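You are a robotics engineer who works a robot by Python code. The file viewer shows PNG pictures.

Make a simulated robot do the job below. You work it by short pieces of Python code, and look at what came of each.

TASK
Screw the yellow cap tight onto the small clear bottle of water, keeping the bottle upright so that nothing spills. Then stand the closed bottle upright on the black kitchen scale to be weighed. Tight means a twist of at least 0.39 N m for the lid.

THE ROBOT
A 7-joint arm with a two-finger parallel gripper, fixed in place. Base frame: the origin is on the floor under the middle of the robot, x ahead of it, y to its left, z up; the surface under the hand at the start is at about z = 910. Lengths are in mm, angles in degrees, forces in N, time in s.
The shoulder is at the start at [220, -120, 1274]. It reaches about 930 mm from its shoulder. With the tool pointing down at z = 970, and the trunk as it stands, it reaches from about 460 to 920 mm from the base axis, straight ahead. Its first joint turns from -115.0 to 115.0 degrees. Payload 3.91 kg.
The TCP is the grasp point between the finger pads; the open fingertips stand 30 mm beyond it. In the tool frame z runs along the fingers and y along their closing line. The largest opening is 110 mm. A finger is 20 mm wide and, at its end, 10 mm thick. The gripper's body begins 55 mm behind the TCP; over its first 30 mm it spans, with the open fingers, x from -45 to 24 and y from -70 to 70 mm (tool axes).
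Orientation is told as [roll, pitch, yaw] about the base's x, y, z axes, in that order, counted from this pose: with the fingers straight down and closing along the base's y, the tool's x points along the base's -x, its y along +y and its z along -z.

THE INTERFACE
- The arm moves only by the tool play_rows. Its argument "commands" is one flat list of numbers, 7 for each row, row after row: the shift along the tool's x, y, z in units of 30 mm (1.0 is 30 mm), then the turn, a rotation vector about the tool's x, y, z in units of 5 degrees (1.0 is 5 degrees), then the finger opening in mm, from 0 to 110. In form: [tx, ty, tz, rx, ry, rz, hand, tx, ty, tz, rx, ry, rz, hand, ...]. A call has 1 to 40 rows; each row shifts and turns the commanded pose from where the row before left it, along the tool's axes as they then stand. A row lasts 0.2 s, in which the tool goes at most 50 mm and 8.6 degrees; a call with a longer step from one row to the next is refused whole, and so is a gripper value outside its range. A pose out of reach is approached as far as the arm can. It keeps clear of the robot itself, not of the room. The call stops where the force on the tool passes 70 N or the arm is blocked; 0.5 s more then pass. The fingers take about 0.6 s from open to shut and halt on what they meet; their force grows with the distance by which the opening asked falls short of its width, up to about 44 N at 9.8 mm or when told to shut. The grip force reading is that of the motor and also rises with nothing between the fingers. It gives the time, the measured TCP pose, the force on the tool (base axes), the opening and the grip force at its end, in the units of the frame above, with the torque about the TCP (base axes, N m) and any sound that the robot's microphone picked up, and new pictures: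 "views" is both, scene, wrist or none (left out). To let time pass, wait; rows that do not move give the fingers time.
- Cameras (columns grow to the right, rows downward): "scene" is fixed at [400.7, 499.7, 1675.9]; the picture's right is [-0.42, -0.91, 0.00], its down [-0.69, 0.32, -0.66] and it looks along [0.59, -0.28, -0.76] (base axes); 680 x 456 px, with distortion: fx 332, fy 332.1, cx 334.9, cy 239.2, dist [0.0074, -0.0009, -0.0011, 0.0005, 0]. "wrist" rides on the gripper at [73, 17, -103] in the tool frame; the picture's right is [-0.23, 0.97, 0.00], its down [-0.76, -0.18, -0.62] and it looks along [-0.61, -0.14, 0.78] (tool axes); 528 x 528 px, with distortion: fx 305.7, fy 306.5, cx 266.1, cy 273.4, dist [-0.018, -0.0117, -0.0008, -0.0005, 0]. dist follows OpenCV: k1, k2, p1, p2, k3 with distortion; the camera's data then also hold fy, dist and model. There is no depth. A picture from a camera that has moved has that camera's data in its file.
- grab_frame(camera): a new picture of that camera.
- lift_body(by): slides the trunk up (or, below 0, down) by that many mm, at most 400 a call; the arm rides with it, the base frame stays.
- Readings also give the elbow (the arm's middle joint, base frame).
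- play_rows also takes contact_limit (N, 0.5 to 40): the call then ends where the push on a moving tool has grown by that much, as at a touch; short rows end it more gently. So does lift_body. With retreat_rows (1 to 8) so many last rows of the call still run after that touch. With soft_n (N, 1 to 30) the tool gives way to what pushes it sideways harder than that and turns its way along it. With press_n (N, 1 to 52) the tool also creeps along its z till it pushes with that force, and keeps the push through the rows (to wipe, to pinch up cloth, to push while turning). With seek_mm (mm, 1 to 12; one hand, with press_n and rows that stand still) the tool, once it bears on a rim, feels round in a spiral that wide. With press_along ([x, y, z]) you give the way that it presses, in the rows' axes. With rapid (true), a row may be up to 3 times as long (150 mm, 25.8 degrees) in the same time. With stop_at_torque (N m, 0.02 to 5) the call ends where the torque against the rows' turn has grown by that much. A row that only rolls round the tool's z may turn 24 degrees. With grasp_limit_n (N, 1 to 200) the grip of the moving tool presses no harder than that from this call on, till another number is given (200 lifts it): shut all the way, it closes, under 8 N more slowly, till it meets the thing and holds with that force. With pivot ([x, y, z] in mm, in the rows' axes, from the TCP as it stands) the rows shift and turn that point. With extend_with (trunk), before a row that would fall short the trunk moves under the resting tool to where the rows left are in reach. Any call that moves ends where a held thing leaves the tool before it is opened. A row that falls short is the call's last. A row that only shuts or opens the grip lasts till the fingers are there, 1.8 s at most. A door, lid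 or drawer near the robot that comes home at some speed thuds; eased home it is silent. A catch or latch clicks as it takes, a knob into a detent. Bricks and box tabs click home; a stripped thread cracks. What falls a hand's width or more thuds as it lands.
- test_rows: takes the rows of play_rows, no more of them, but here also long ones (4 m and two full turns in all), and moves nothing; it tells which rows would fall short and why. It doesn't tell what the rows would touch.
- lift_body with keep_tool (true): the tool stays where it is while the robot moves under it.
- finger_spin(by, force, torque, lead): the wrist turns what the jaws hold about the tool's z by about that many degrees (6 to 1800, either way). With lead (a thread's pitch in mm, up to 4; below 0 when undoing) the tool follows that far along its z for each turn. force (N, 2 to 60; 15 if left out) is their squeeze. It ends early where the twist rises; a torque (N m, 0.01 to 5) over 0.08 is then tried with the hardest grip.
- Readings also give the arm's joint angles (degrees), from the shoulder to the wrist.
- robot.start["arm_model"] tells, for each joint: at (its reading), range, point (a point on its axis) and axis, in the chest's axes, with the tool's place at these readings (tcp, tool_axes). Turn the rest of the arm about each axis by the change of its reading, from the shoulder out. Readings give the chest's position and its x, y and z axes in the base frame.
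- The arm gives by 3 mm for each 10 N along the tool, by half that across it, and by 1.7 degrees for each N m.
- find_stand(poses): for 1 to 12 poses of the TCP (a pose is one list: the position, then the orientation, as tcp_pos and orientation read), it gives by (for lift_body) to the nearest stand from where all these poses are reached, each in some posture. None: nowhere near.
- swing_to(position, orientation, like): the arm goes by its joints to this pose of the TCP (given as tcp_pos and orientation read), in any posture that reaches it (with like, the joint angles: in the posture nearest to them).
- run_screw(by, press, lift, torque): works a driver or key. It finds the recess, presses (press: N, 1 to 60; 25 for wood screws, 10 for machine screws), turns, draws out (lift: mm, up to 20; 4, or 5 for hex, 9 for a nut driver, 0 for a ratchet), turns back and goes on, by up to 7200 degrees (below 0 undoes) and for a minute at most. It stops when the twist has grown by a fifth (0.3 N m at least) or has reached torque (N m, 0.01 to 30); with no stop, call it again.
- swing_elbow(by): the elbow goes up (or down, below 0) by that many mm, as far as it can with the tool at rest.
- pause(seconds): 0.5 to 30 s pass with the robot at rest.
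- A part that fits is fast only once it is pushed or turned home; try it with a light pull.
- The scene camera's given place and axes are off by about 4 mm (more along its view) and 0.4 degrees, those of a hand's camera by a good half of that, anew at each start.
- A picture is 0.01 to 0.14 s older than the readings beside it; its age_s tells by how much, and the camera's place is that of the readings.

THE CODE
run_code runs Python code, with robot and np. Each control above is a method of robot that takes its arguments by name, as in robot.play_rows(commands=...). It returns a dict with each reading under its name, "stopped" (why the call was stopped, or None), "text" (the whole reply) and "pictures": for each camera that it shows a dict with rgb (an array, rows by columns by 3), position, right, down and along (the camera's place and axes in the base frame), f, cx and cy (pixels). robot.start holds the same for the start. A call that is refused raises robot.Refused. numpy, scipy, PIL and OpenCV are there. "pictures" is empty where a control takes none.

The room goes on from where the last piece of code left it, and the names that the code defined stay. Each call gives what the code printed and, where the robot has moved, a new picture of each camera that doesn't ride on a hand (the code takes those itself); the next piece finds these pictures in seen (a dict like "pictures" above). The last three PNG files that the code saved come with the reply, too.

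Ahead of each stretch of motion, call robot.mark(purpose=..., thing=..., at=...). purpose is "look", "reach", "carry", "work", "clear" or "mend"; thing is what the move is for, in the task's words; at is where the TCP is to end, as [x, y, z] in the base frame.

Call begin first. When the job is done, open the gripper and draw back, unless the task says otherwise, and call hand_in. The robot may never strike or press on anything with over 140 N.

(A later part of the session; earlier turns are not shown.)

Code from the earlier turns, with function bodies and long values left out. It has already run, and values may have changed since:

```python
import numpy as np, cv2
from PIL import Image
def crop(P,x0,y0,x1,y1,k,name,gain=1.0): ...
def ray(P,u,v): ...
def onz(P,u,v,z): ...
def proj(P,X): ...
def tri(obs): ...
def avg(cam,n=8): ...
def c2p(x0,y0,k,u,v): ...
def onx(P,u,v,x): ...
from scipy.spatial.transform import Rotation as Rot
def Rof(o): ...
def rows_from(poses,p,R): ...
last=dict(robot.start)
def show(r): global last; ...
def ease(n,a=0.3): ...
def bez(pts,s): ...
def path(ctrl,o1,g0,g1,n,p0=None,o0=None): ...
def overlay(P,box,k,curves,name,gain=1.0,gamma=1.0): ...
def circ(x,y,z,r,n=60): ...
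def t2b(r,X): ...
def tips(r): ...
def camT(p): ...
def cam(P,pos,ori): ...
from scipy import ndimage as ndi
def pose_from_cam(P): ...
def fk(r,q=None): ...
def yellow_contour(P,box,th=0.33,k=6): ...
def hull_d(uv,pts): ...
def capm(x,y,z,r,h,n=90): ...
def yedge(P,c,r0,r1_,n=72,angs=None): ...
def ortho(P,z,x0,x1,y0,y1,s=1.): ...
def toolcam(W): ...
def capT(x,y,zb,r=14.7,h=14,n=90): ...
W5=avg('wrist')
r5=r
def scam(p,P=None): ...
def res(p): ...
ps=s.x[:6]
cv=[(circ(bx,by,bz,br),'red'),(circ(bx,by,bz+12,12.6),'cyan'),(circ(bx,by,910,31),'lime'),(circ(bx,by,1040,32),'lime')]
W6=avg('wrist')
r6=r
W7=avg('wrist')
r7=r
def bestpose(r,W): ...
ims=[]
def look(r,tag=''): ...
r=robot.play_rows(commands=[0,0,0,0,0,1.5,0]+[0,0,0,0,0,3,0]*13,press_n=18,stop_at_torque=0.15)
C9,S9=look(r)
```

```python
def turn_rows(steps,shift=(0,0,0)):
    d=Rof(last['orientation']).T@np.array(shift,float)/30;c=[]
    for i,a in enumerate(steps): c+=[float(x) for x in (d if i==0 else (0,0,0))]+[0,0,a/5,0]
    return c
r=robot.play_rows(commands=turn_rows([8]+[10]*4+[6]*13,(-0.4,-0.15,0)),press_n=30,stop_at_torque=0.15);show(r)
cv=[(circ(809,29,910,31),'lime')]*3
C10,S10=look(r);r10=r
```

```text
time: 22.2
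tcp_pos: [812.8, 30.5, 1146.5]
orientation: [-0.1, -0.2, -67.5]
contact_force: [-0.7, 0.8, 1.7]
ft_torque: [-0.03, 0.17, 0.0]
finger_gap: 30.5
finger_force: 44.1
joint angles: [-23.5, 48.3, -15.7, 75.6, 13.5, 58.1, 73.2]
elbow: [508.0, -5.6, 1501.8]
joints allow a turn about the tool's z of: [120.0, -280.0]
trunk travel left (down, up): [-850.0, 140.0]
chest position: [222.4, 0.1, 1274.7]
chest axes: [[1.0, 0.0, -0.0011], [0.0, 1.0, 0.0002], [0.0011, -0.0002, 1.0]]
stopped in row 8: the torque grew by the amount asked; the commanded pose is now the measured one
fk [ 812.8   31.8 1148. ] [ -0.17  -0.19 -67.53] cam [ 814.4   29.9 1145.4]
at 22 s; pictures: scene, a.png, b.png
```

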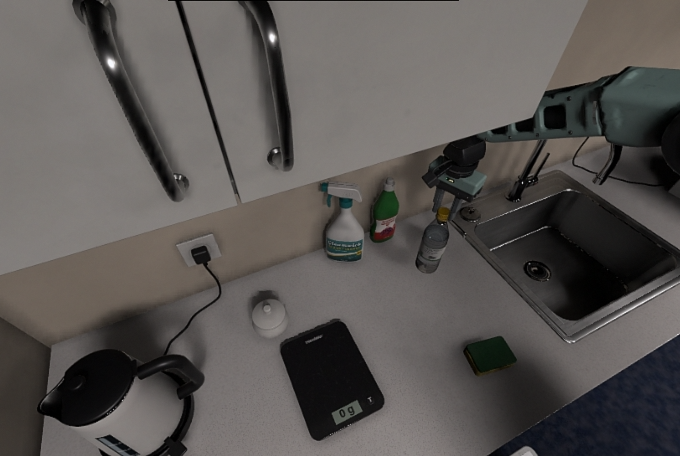

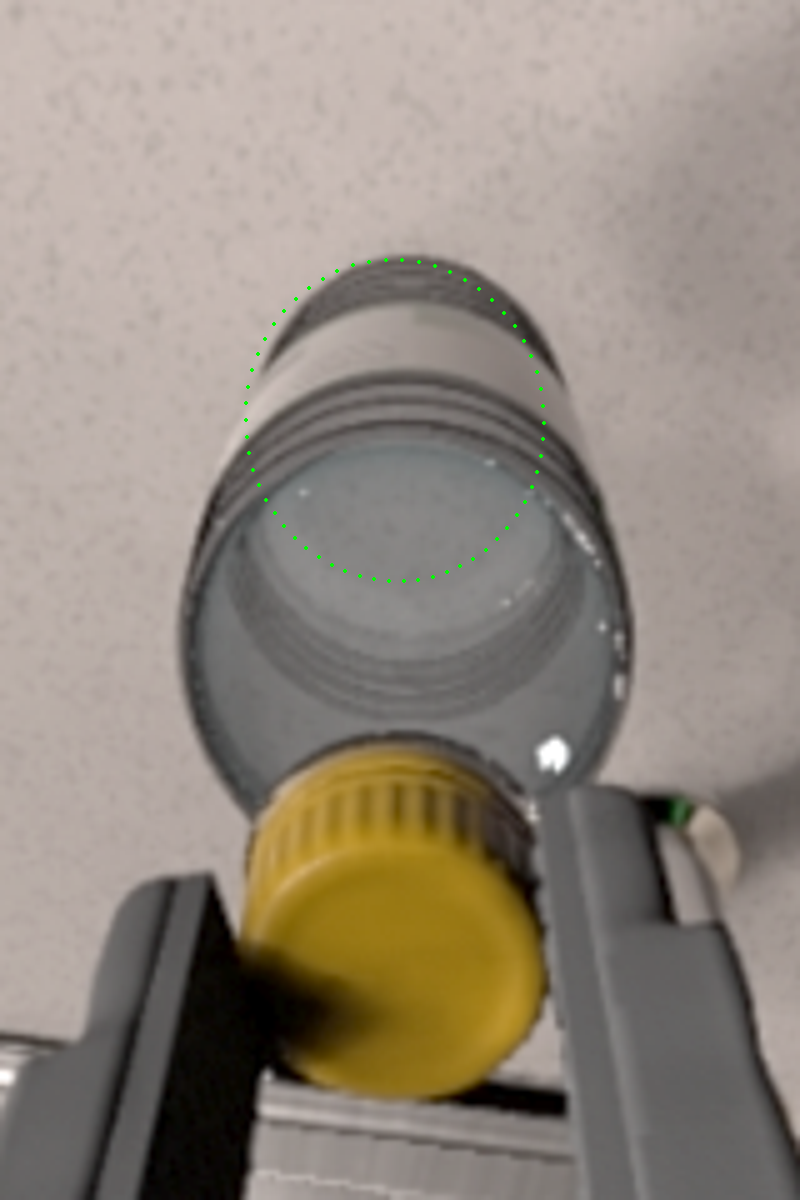

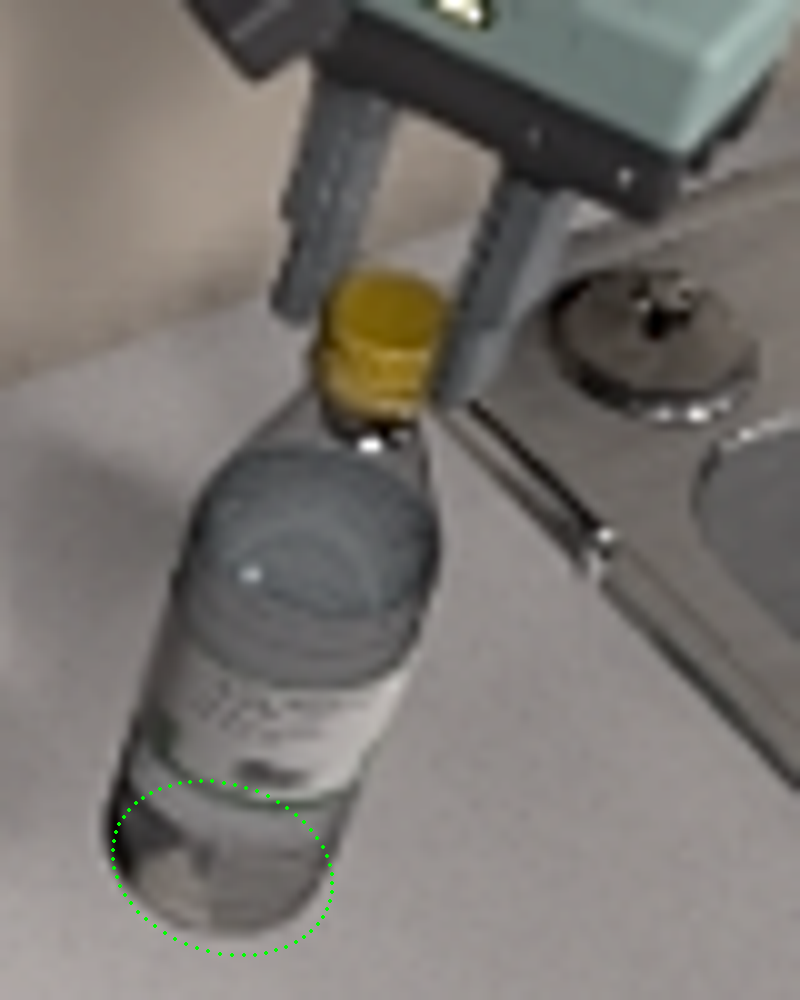

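```python
def cop(r):
    F=np.array(r.get('mean force',r['contact_force']));T=r['ft_torque'];h=(r['tcp_pos'][2]-910)/1000;N=F[2]+5
    return np.array([-(T[1]+h*F[0])/N,(T[0]-h*F[1])/N])*1000,F
def shift_rows(d,n,still=0,turn=0):
    R=Rof(last['orientation']);c=[]
    for i in range(n):
        c+=[float(x) for x in R.T@np.array(d,float)/30/n]+[0,0,turn/5/n,0];R=R@Rot.from_euler('z',turn/n,degrees=True).as_matrix()
    return c+[0,0,0,0,0,0,0]*still
robot.mark(purpose='work',thing='yellow cap',at=[813,31,1146])
r=robot.play_rows(commands=shift_rows((1.9,0,-6.5),3,4));show(r);print(cop(r),fk(r))
C11,S11=look(r)
```

```text
time: 23.8
tcp_pos: [813.2, 30.6, 1146.4]
orientation: [-0.1, -0.2, -67.5]
contact_force: [-2.6, 0.5, 16.4]
mean force: [-2.84, 0.61, 16.06]
ft_torque: [-0.13, 0.31, -0.03]
finger_gap: 30.5
finger_force: 44.4
joint angles: [-23.4, 48.5, -15.7, 75.2, 13.5, 58.2, 73.1]
elbow: [510.7, -6.3, 1499.7]
joints allow a turn about the tool's z of: [120.0, -280.0]
trunk travel left (down, up): [-850.0, 140.0]
chest position: [220.5, -1.8, 1275.0]
chest axes: [[1.0, 0.0, -0.0005], [0.0, 1.0, 0.0002], [0.0005, -0.0002, 1.0]]
(array([ 17.15935423, -13.02013295]), array([-2.84,  0.61, 16.06])) (array([ 812.81787528,   29.63911396, 1148.61421853]), array([ -0.12745013,  -0.24243888, -67.48063196]))
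fk [ 812.8   29.6 1148.6] [ -0.11  -0.22 -67.49] cam [ 814.9   30.  1145.4]
at 24 s; pictures: scene, a.png, b.png
```

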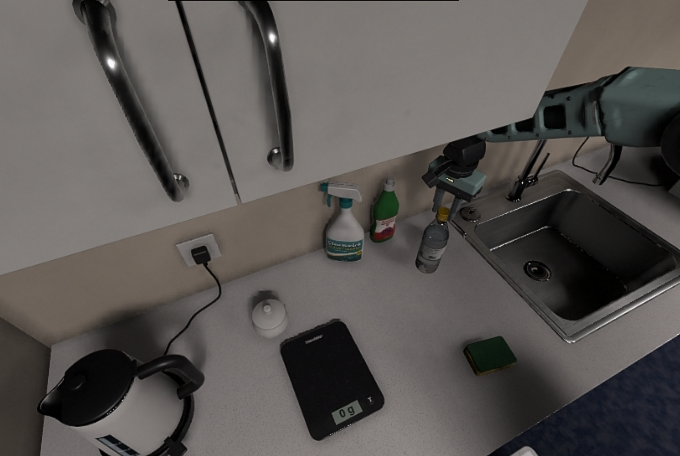

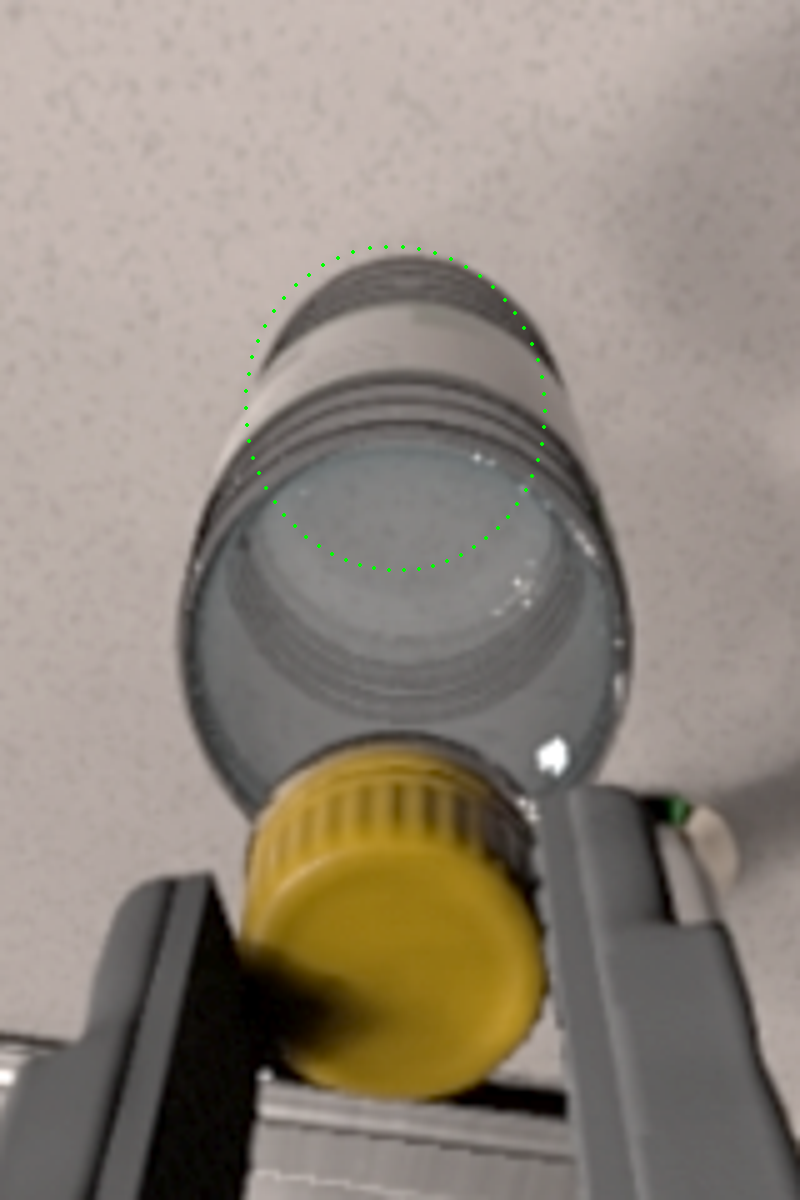

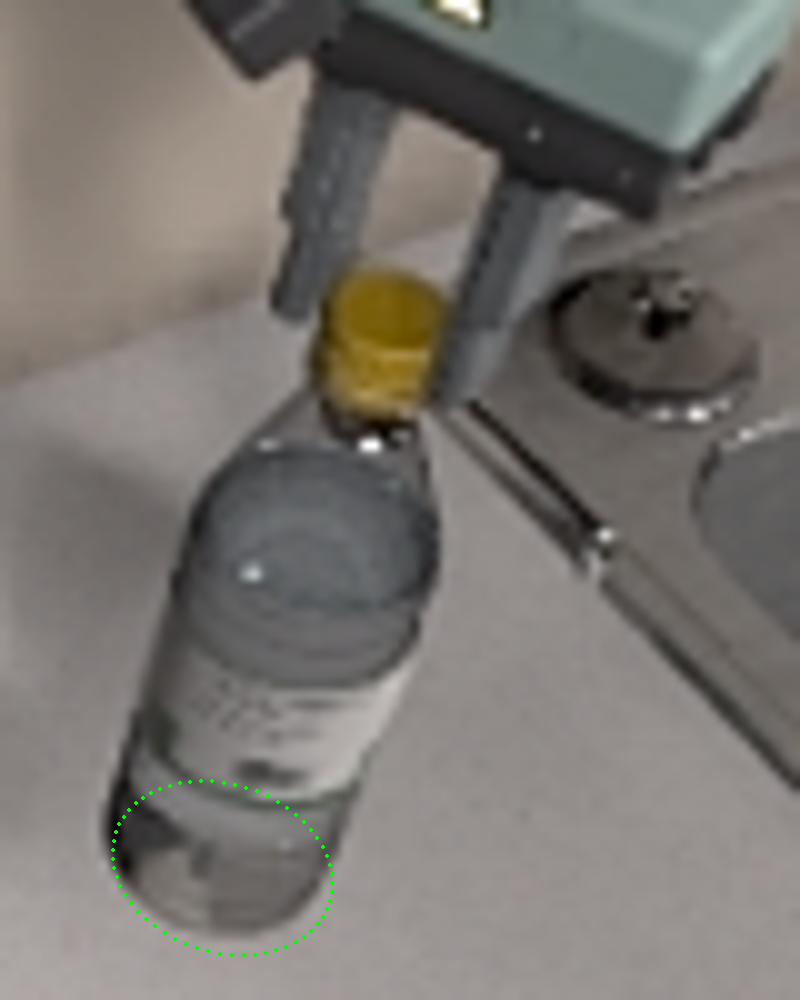

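```python
r=robot.play_rows(commands=shift_rows((0.7,0.5,-10.5),4,4));show(r);print(cop(r),fk(r))
C12,S12=look(r)
```

```text
time: 25.8
tcp_pos: [814.9, 31.0, 1146.1]
orientation: [0.0, -0.2, -67.5]
contact_force: [-5.7, -1.1, 37.6]
mean force: [-6.0, -1.03, 37.56]
ft_torque: [-0.15, 0.48, 0.03]
finger_gap: 30.5
finger_force: 43.6
joint angles: [-23.3, 48.8, -15.6, 74.8, 13.5, 58.2, 73.1]
elbow: [510.2, -5.3, 1495.3]
joints allow a turn about the tool's z of: [120.0, -290.0]
trunk travel left (down, up): [-850.0, 140.0]
chest position: [218.2, -0.4, 1274.8]
chest axes: [[1.0, 0.0, 0.0004], [0.0, 1.0, 0.0003], [-0.0004, -0.0003, 1.0]]
(array([22.00657895,  2.18945019]), array([-6.  , -1.03, 37.56])) (array([ 812.33717677,   31.55515251, 1147.74438872]), array([ 7.47574893e-03, -2.51964937e-01, -6.74341463e+01]))
fk [ 812.3   31.6 1147.7] [  0.    -0.23 -67.47] cam [ 814.    31.2 1146.8]
at 26 s; pictures: scene, a.png, b.png
```

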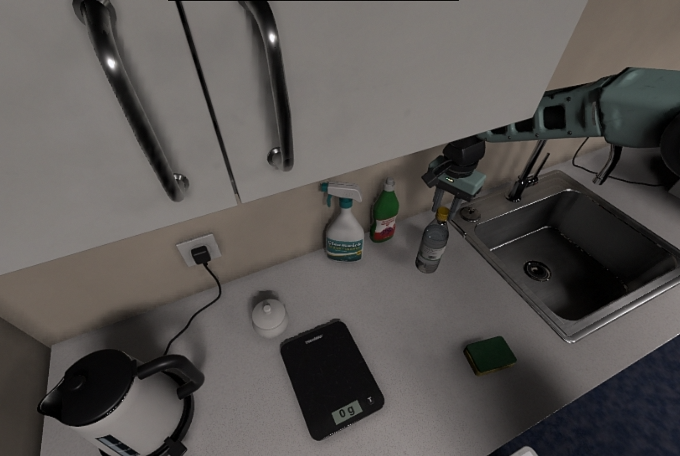

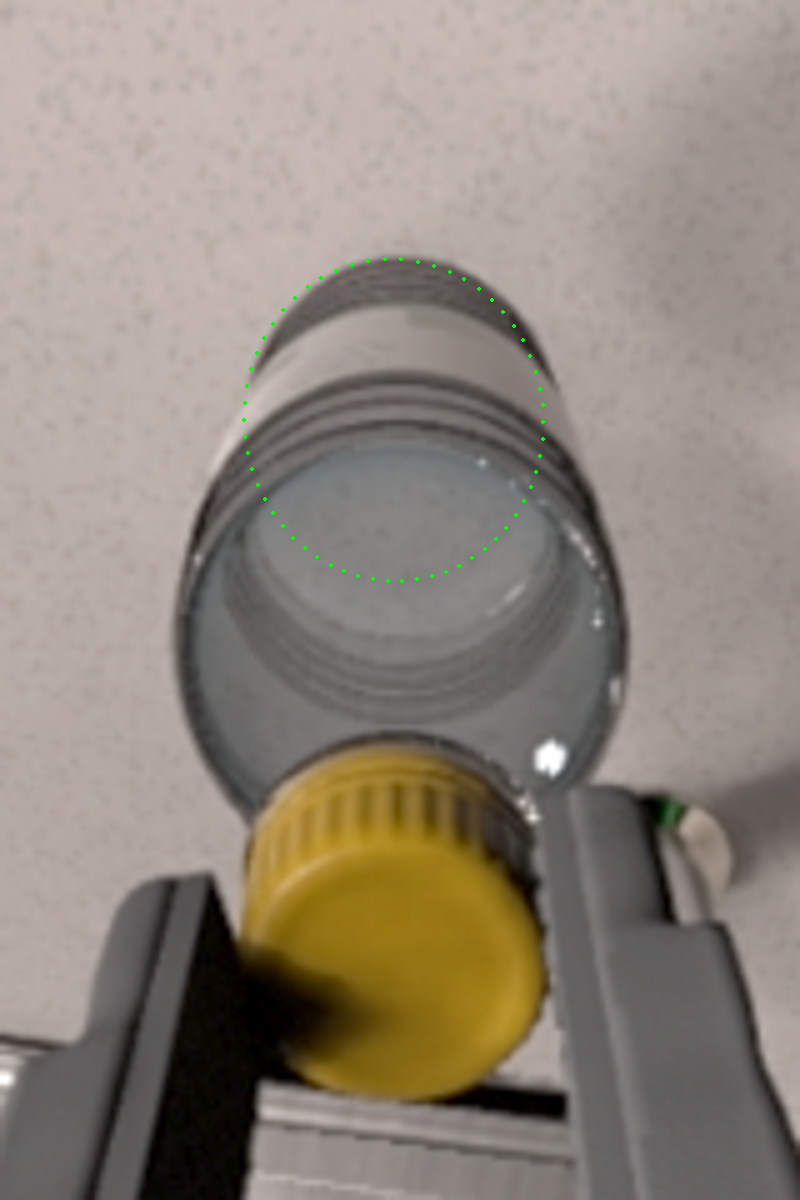

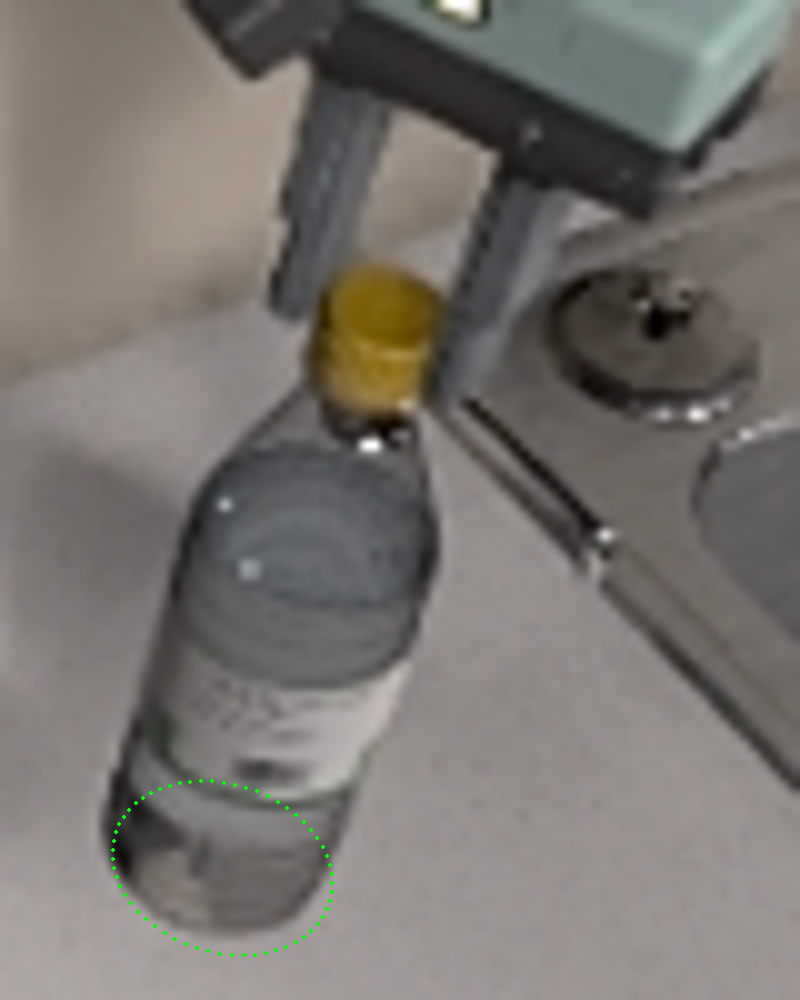

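```python
r=robot.play_rows(commands=shift_rows((-2.4,-0.2,-4),3,4));show(r);print(cop(r),fk(r))
C13,S13=look(r)
def imshift(A,B,box):
    x0,y0,x1,y1=box
    f=lambda P:(lambda g:(ndi.gaussian_filter(g,0.7)-ndi.gaussian_filter(g,4)).astype(np.float32)[y0:y1,x0:x1])(np.log(P['rgb'].astype(float).mean(2)+10))
    w=np.eye(2,3,dtype=np.float32);cc,w=cv2.findTransformECC(f(A),f(B),w,cv2.MOTION_TRANSLATION,(3,100,1e-5),None,1);return w[:,2].round(2),round(cc,2)
for C in (C11,C12,C13): print(imshift(C10,C,(225,85,300,130)),imshift(C10,C,(100,20,200,160)),imshift(C10,C,(230,190,288,262)))
```

```text
time: 27.3
tcp_pos: [813.1, 30.4, 1145.9]
orientation: [0.5, -0.4, -67.4]
contact_force: [-4.0, 0.2, 44.4]
mean force: [-3.51, -0.35, 44.7]
ft_torque: [-0.04, 0.4, 0.06]
finger_gap: 30.5
finger_force: 43.8
joint angles: [-23.3, 48.4, -15.6, 75.7, 13.6, 57.2, 72.9]
elbow: [509.1, -7.1, 1500.8]
joints allow a turn about the tool's z of: [120.0, -290.0]
trunk travel left (down, up): [-850.0, 140.0]
chest position: [218.0, -0.4, 1274.9]
chest axes: [[1.0, 0.0, 0.0006], [0.0, 1.0, 0.0003], [-0.0006, -0.0003, 1.0]]
(array([8.61185111, 0.85643863]), array([-3.51, -0.35, 44.7 ])) (array([ 811.33835858,   30.38178001, 1147.50007744]), array([  0.52951806,  -0.31451288, -67.46786758]))
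fk [ 811.3   30.4 1147.5] [  0.51  -0.36 -67.43] cam [ 814.3   30.7 1147. ]
(array([-0.26,  0.06], dtype=float32), 0.99) (array([-0.34, -0.01], dtype=float32), 0.98) (array([-0.1 ,  0.04], dtype=float32), 0.99)
(array([-1.48,  0.27], dtype=float32), 0.99) (array([-1.94,  0.22], dtype=float32), 0.97) (array([-0.09,  0.36], dtype=float32), 0.97)
Traceback (most recent call last):
  File "code27", line 8, in <module>
    for C in (C11,C12,C13): print(imshift(C10,C,(225,85,300,130)),imshift(C10,C,(100,20,200,160)),imshift(C10,C,(230,190,288,262)))
                                                                  ~~~~~~~^^^^^^^^^^^^^^^^^^^^^^^^
  File "code27", line 7, in imshift
    w=np.eye(2,3,dtype=np.float32);cc,w=cv2.findTransformECC(f(A),f(B),w,cv2.MOTION_TRANSLATION,(3,100,1e-5),None,1);return w[:,2].round(2),round(cc,2)
                                        ~~~~~~~~~~~~~~~~~~~~^^^^^^^^^^^^^^^^^^^^^^^^^^^^^^^^^^^^^^^^^^^^^^^^^^^^^^^^
cv2.error: OpenCV(4.12.0) /io/opencv/modules/video/src/ecc.cpp:589: error: (-7:Iterations do not converge) The algorithm stopped before its convergence. The correlation is going to be minimized. Images may be uncorrelated or non-overlapped in function 'findTransformECC'
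at 27 s; pictures: scene, a.png, b.png
```

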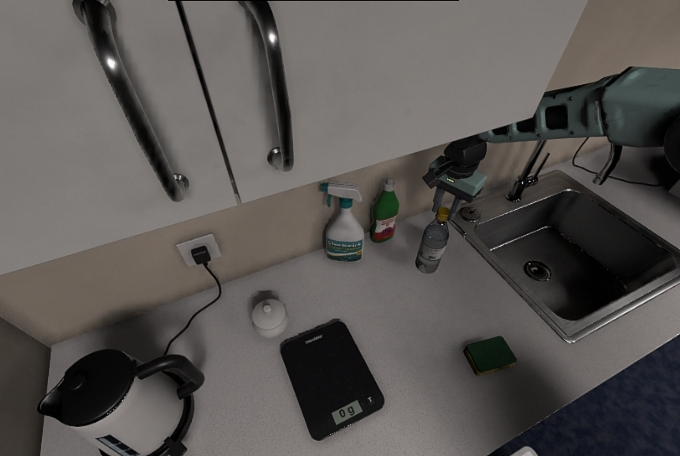

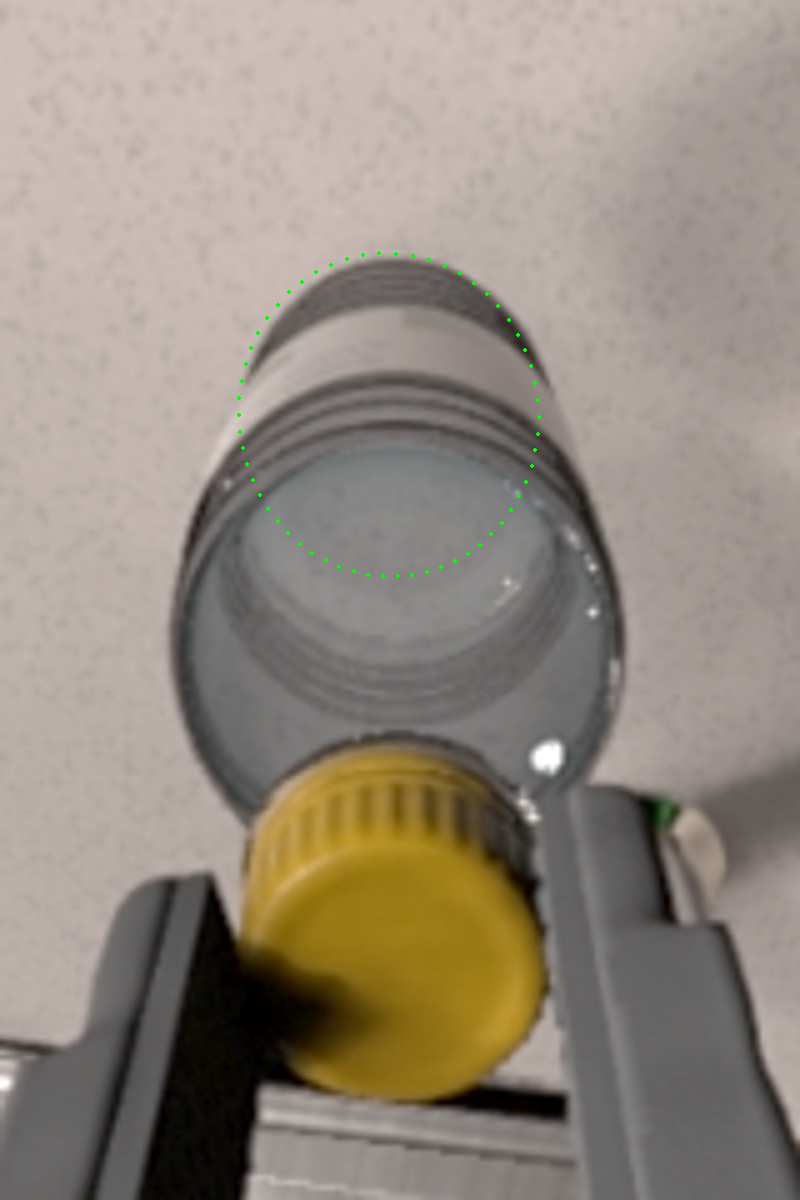

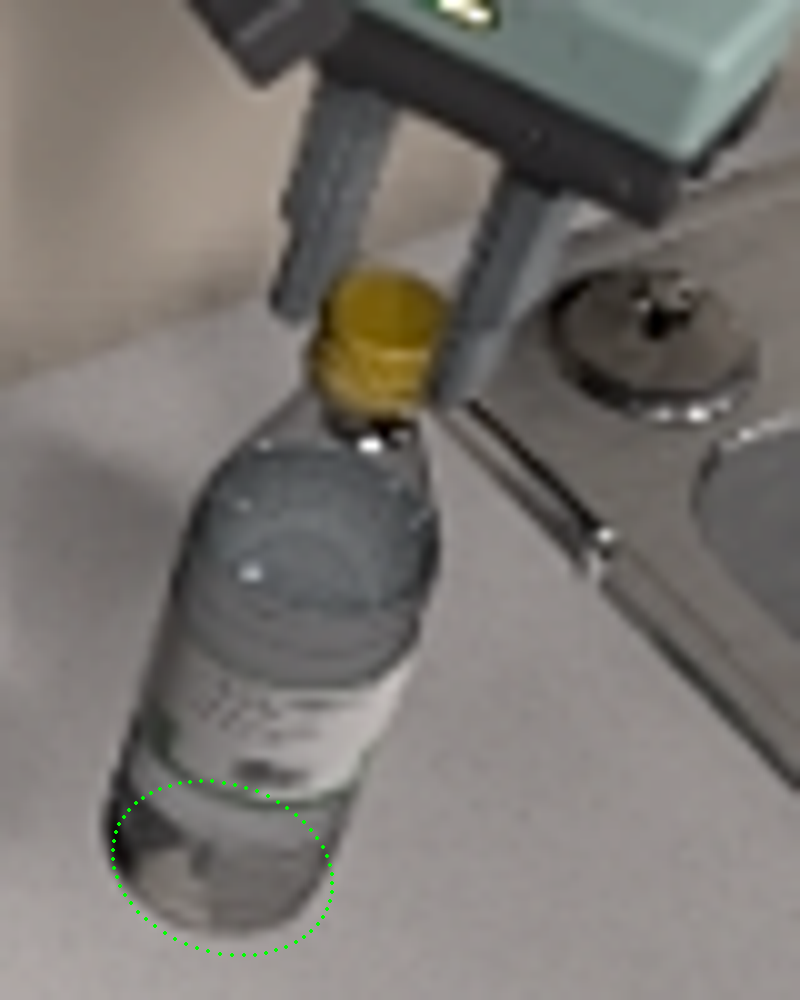

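```python
r=robot.play_rows(commands=shift_rows((-0.3,0,0),6,0,turn=12),stop_at_torque=0.52);show(r);print(cop(r),fk(r))
C14,S14=look(r)
```

```text
time: 29.8
tcp_pos: [814.0, 32.5, 1146.7]
orientation: [0.6, -0.4, -78.7]
contact_force: [-1.9, 1.2, 41.9]
ft_torque: [-0.03, 0.23, 0.38]
finger_gap: 30.5
finger_force: 43.8
joint angles: [-25.0, 48.9, -18.4, 75.5, 15.8, 57.6, 82.9]
elbow: [505.9, 1.1, 1498.3]
joints allow a turn about the tool's z of: [110.0, -300.0]
trunk travel left (down, up): [-850.0, 140.0]
chest position: [218.3, -0.2, 1274.8]
chest axes: [[1.0, 0.0001, 0.0004], [-0.0001, 1.0, 0.0002], [-0.0004, -0.0002, 1.0]]
(array([ 4.68507463, -6.69594883]), array([-1.9,  1.2, 41.9])) (array([ 812.07755535,   31.30544755, 1146.88453071]), array([  0.55577913,  -0.47799157, -78.73794917]))
fk [ 812.1   31.3 1146.9] [  0.58  -0.44 -78.72] cam [ 814.4   31.8 1145.6]
at 30 s; pictures: scene, a.png, b.png
```

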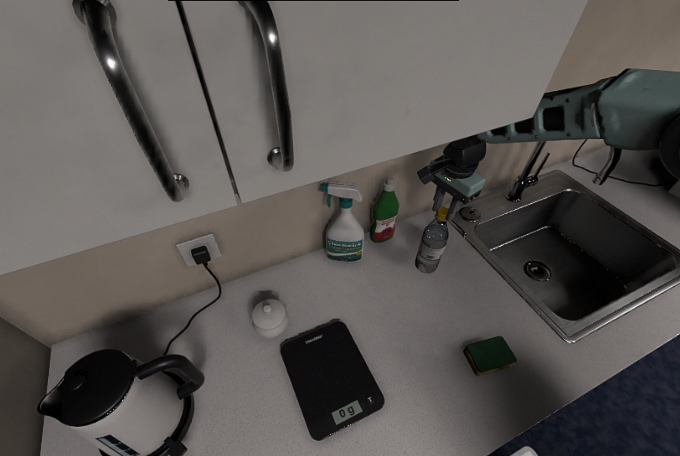

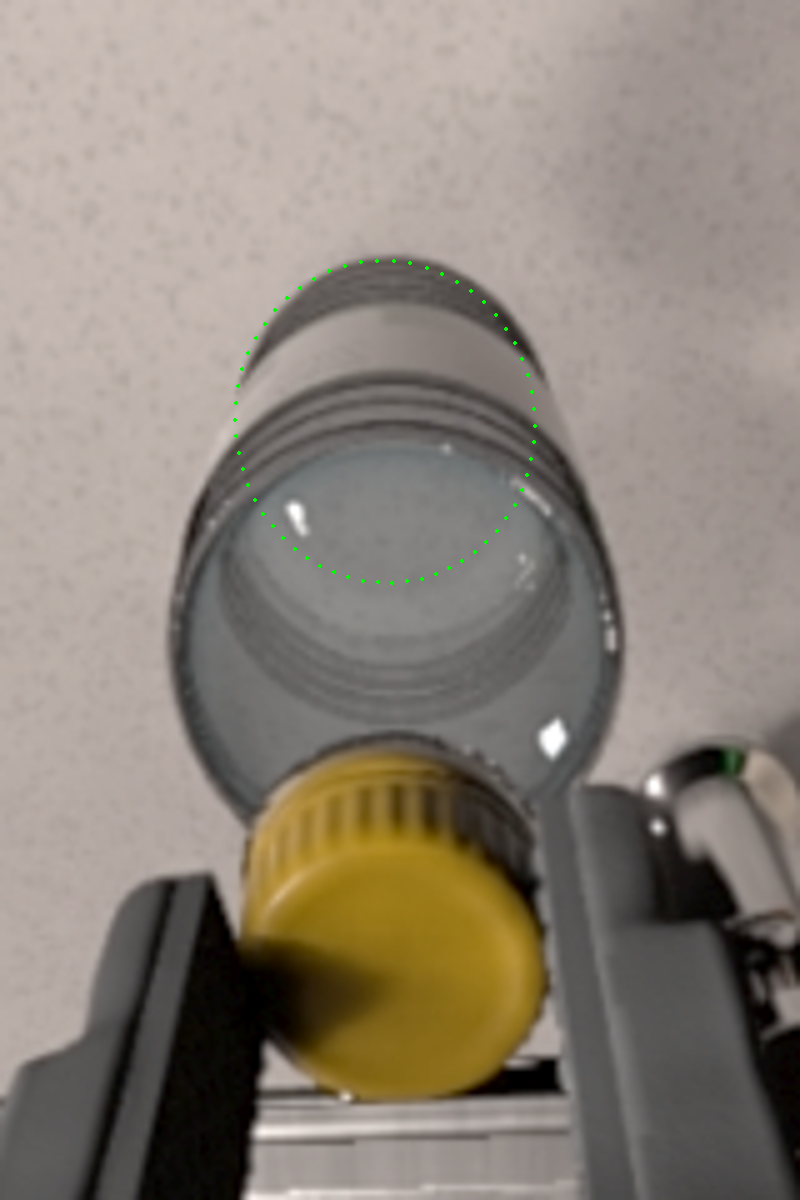

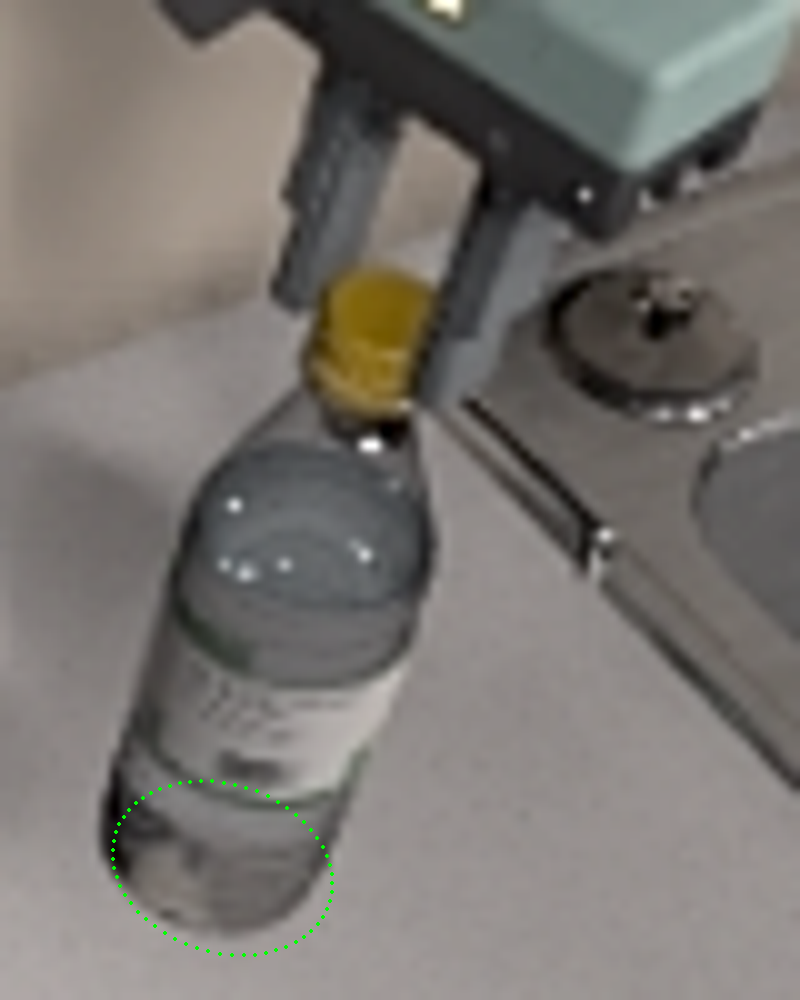

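```python
r=robot.play_rows(commands=shift_rows((-0.6,0.1,-7),4,3));show(r);print(cop(r),fk(r))
C15,S15=look(r)
```

```text
time: 31.2
tcp_pos: [814.0, 32.5, 1146.6]
orientation: [0.9, -0.6, -79.1]
contact_force: [-2.3, 0.5, 55.5]
mean force: [-2.08, 0.29, 55.7]
ft_torque: [-0.14, 0.19, 0.17]
finger_gap: 30.5
finger_force: 43.8
joint angles: [-25.2, 48.9, -18.5, 75.6, 15.8, 57.1, 83.2]
elbow: [505.9, 1.1, 1498.3]
joints allow a turn about the tool's z of: [110.0, -300.0]
trunk travel left (down, up): [-850.0, 140.0]
chest position: [219.5, 0.8, 1275.9]
chest axes: [[1.0, 0.0, 0.0009], [0.0, 1.0, 0.0003], [-0.0009, -0.0003, 1.0]]
(array([ 4.97739703, -3.43680395]), array([-2.08,  0.29, 55.7 ])) (array([ 814.27538428,   33.3712369 , 1147.9405981 ]), array([  1.00519752,  -0.61029265, -78.93370902]))
fk [ 814.3   33.4 1147.9] [  0.95  -0.61 -79.02] cam [ 814.4   31.8 1145.4]
at 31 s; pictures: scene, a.png, b.png
```

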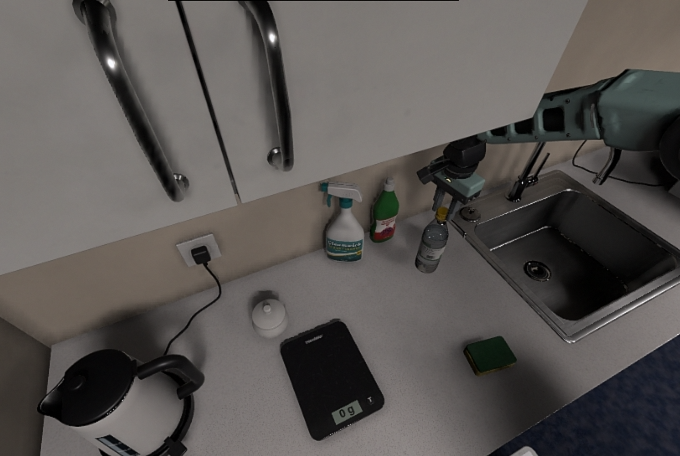

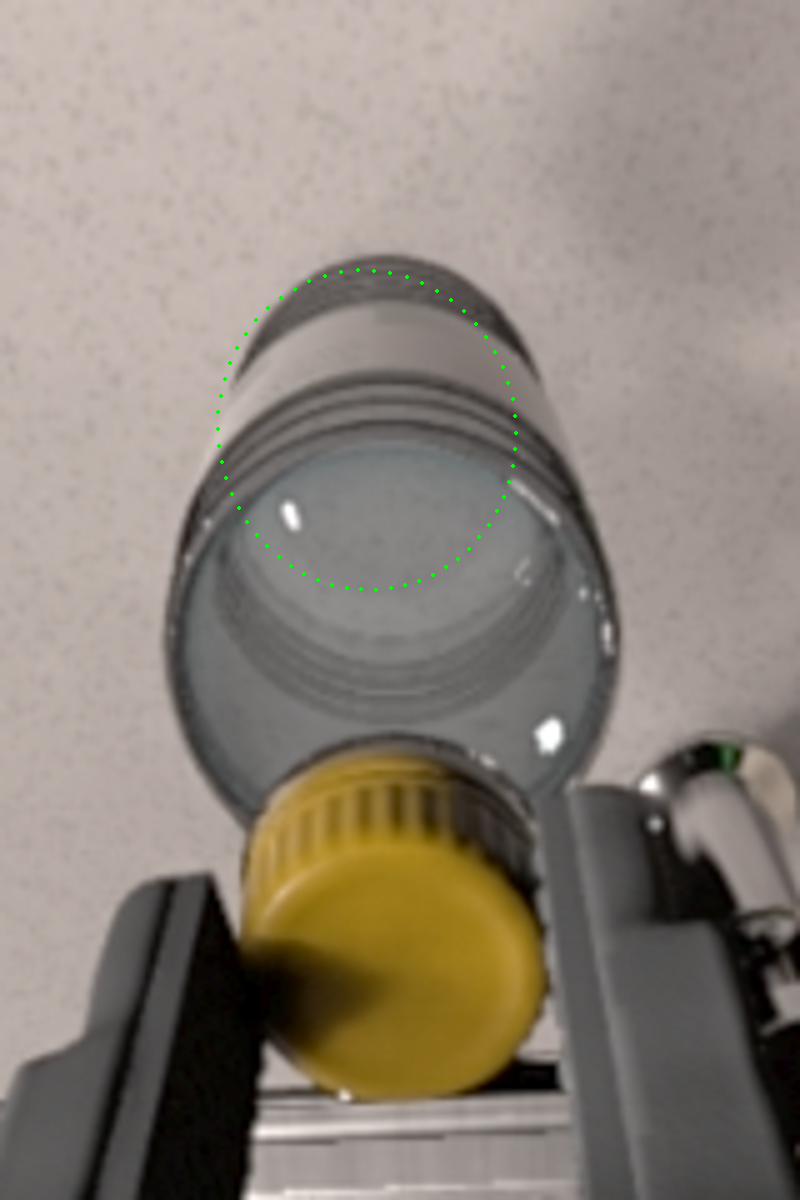

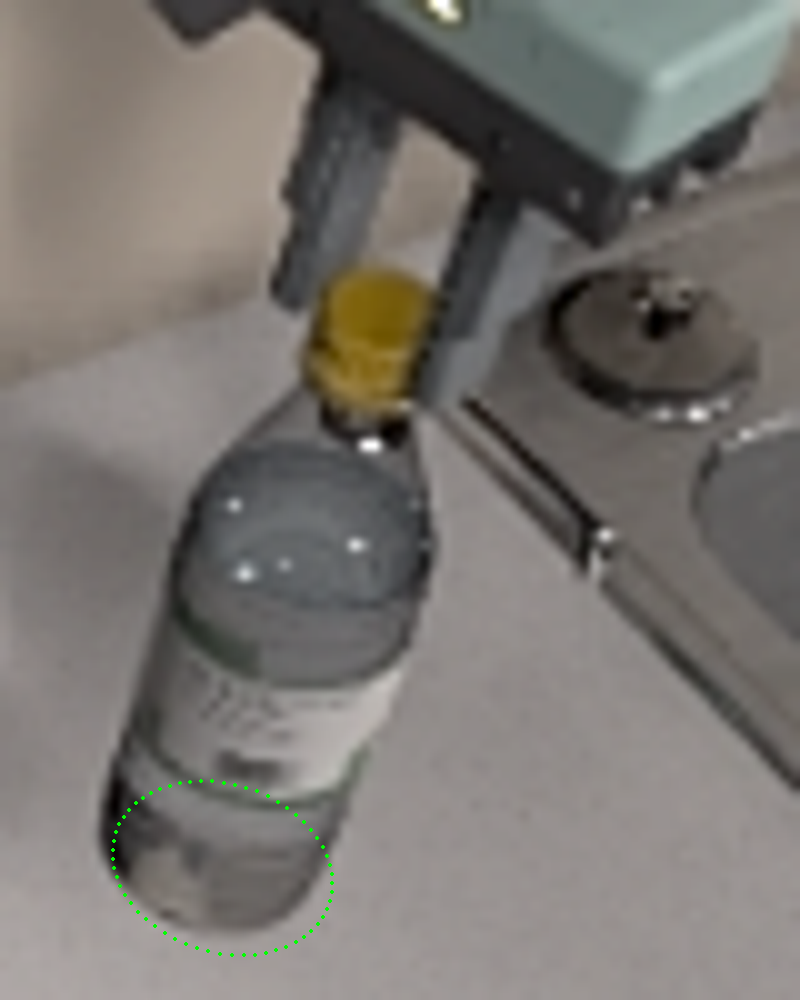

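```python
r=robot.play_rows(commands=shift_rows((-0.3,0,-0.5),6,0,turn=12),stop_at_torque=0.40);show(r);print(cop(r),fk(r))
C16,S16=look(r)
def unwrap(P,x,y,rad=31.5,z0=940,z1=1030,a0=60,a1=200):
    A,Z=np.meshgrid(np.radians(np.arange(a0,a1,0.2)),np.arange(z1,z0,-0.4))
    uv=proj(P,np.c_[x+rad*np.cos(A.ravel()),y+rad*np.sin(A.ravel()),Z.ravel()]).reshape(*A.shape,2).astype(np.float32)
    return cv2.remap(P['rgb'],uv[...,0],uv[...,1],cv2.INTER_CUBIC)
Image.fromarray(np.clip(np.vstack([unwrap(scam(ps,s_),*xy) for s_,xy in((S9,(808.5,29)),(S13,(813,30.5)),(S15,(814,32)),(S16,last['tcp_pos'][:2]))])*1.7,0,255).astype(np.uint8)).save('c.png')
```

```text
time: 33.6
tcp_pos: [815.2, 30.7, 1146.2]
orientation: [1.4, -0.3, -90.5]
contact_force: [-0.5, -0.4, 54.8]
ft_torque: [-0.18, 0.06, 0.45]
finger_gap: 30.5
finger_force: 43.5
joint angles: [-26.7, 49.2, -21.2, 75.9, 18.3, 57.1, 93.0]
elbow: [507.0, 8.6, 1495.2]
joints allow a turn about the tool's z of: [100.0, -310.0]
trunk travel left (down, up): [-850.0, 140.0]
chest position: [219.7, 0.8, 1275.8]
chest axes: [[1.0, 0.0, 0.0008], [0.0, 1.0, 0.0003], [-0.0008, -0.0003, 1.0]]
(array([ 0.97157191, -1.43010033]), array([-0.5, -0.4, 54.8])) (array([ 814.42956312,   32.83313186, 1147.42834235]), array([  1.31194885,  -0.33642516, -90.39817422]))
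fk [ 814.4   32.8 1147.4] [  1.36  -0.32 -90.45] cam [ 815.    31.3 1144.7]
at 34 s; pictures: scene, a.png, b.png, c.png
```

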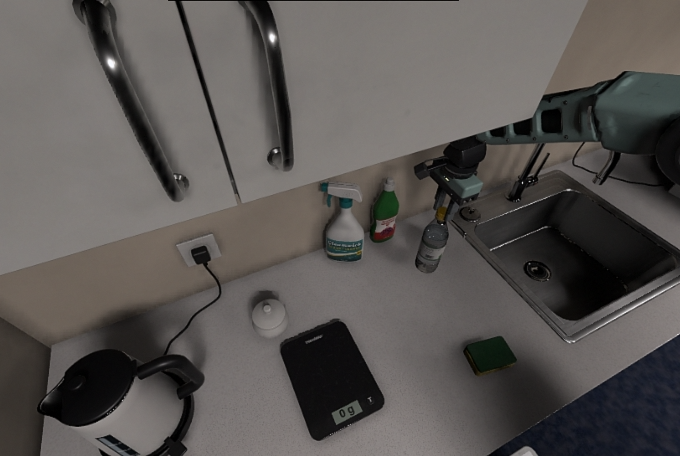

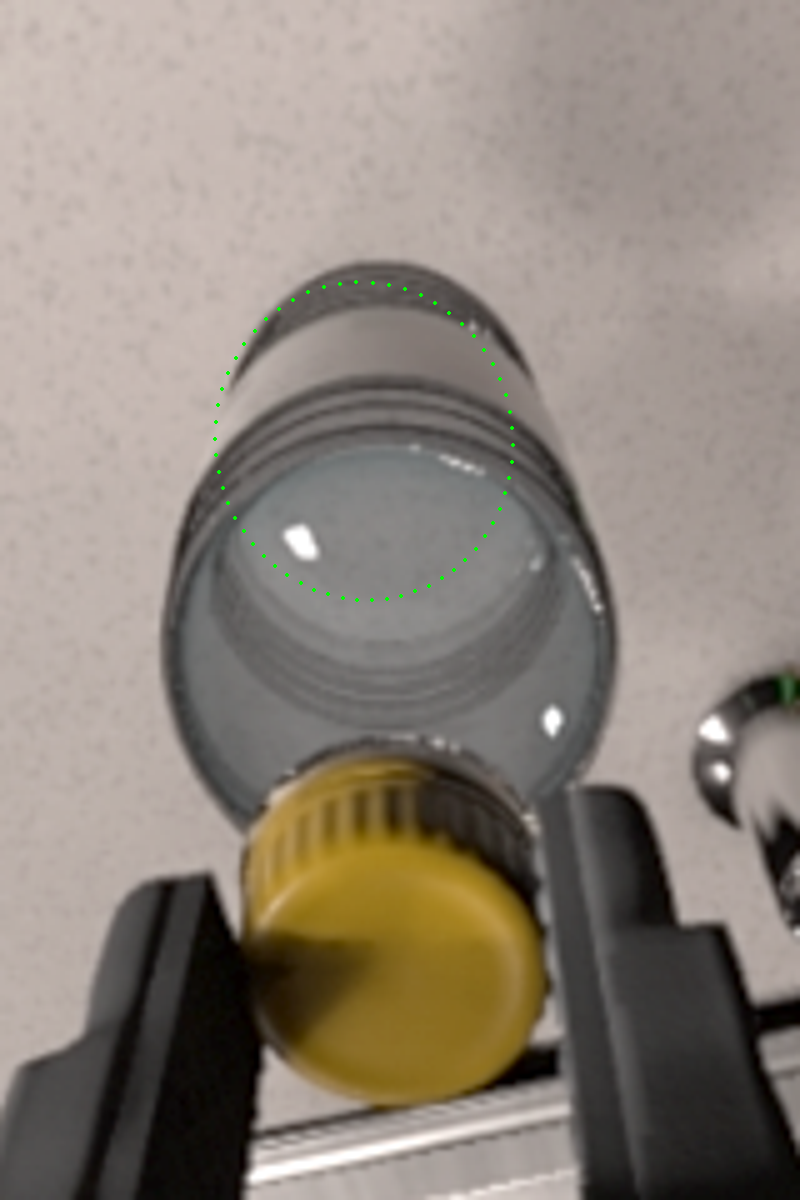

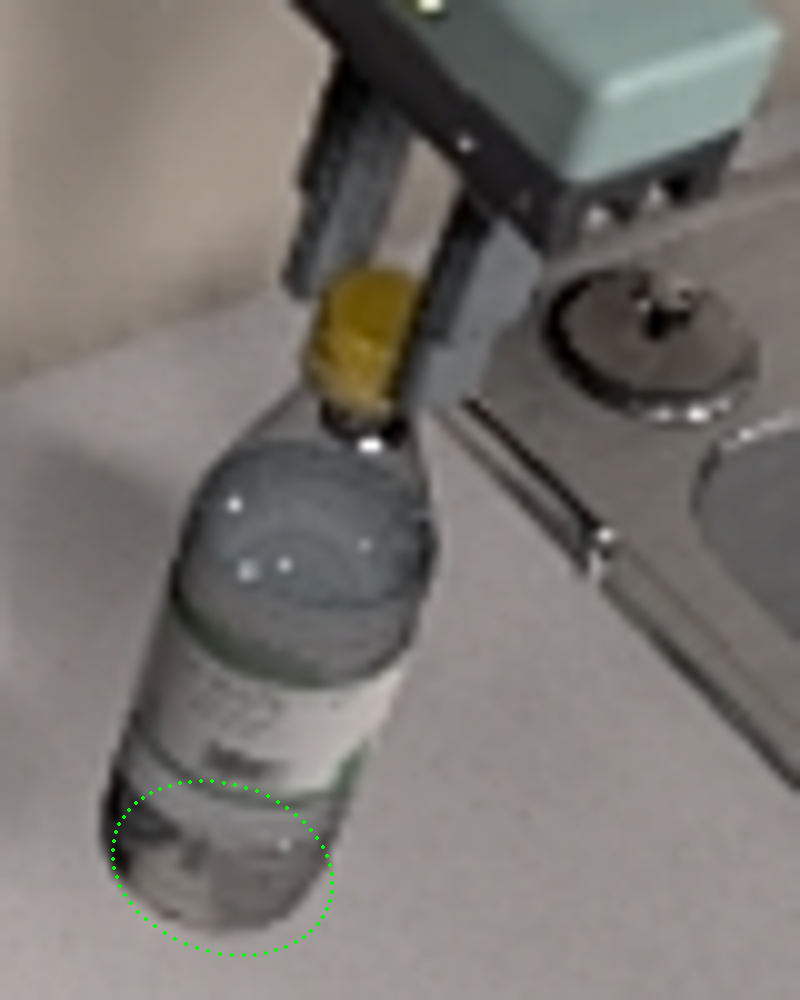

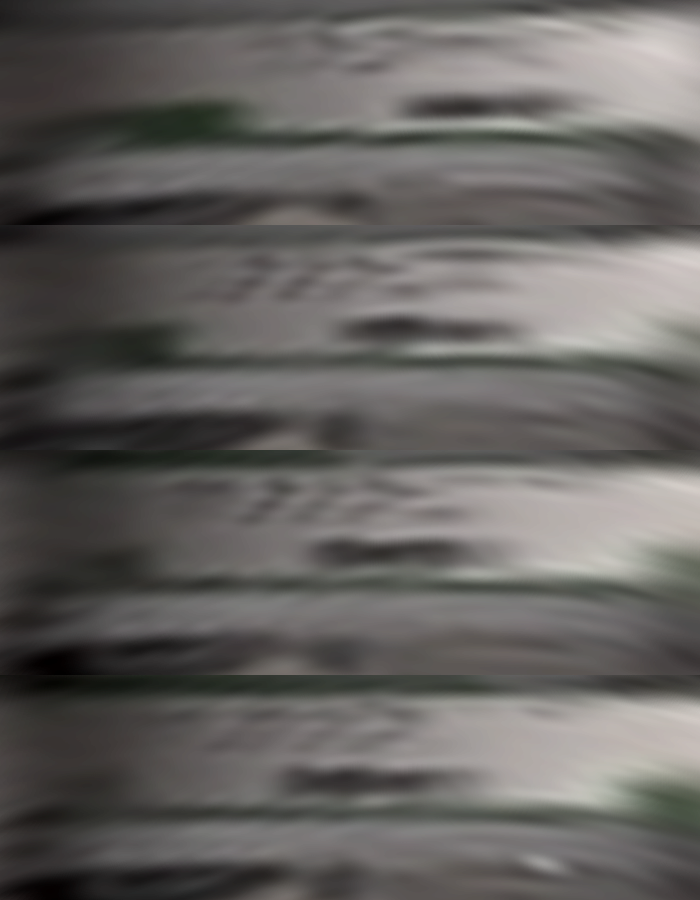

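```python
c=shift_rows((0,0,-3.5),2,0,turn=3)+[0,0,0.1/30,0,0,0.4,0]*4
r=robot.play_rows(commands=c,stop_at_torque=0.25);show(r);print(cop(r),fk(r))
C17,S17=look(r)
Image.fromarray(np.clip(np.vstack([unwrap(scam(ps,s_),*xy) for s_,xy in((S13,(813,30.5)),(S15,(814,32)),(S16,(814.5,31.5)),(S17,(814.5,31.5)))])*1.7,0,255).astype(np.uint8)).save('c.png')
```

```text
time: 35.2
tcp_pos: [814.7, 31.8, 1143.3]
orientation: [1.4, -0.3, -101.5]
contact_force: [-0.2, -1.1, 54.8]
ft_torque: [-0.13, 0.18, 0.49]
finger_gap: 30.3
finger_force: 43.6
joint angles: [-28.2, 49.9, -23.8, 76.1, 20.6, 57.0, 102.7]
elbow: [502.0, 14.1, 1494.9]
joints allow a turn about the tool's z of: [90.0, -320.0]
trunk travel left (down, up): [-850.0, 140.0]
chest position: [219.7, 0.8, 1275.8]
chest axes: [[1.0, 0.0, 0.0008], [0.0, 1.0, 0.0003], [-0.0008, -0.0003, 1.0]]
(array([-2.22976589,  2.11755853]), array([-0.2, -1.1, 54.8])) (array([ 814.60102234,   32.48098835, 1143.88269266]), array([   1.52694156,   -0.23698508, -101.54849936]))
fk [ 814.6   32.5 1143.9] [   1.46   -0.27 -101.52] cam [ 815.7   30.8 1141.7]
at 35 s; pictures: scene, a.png, b.png, c.png
```

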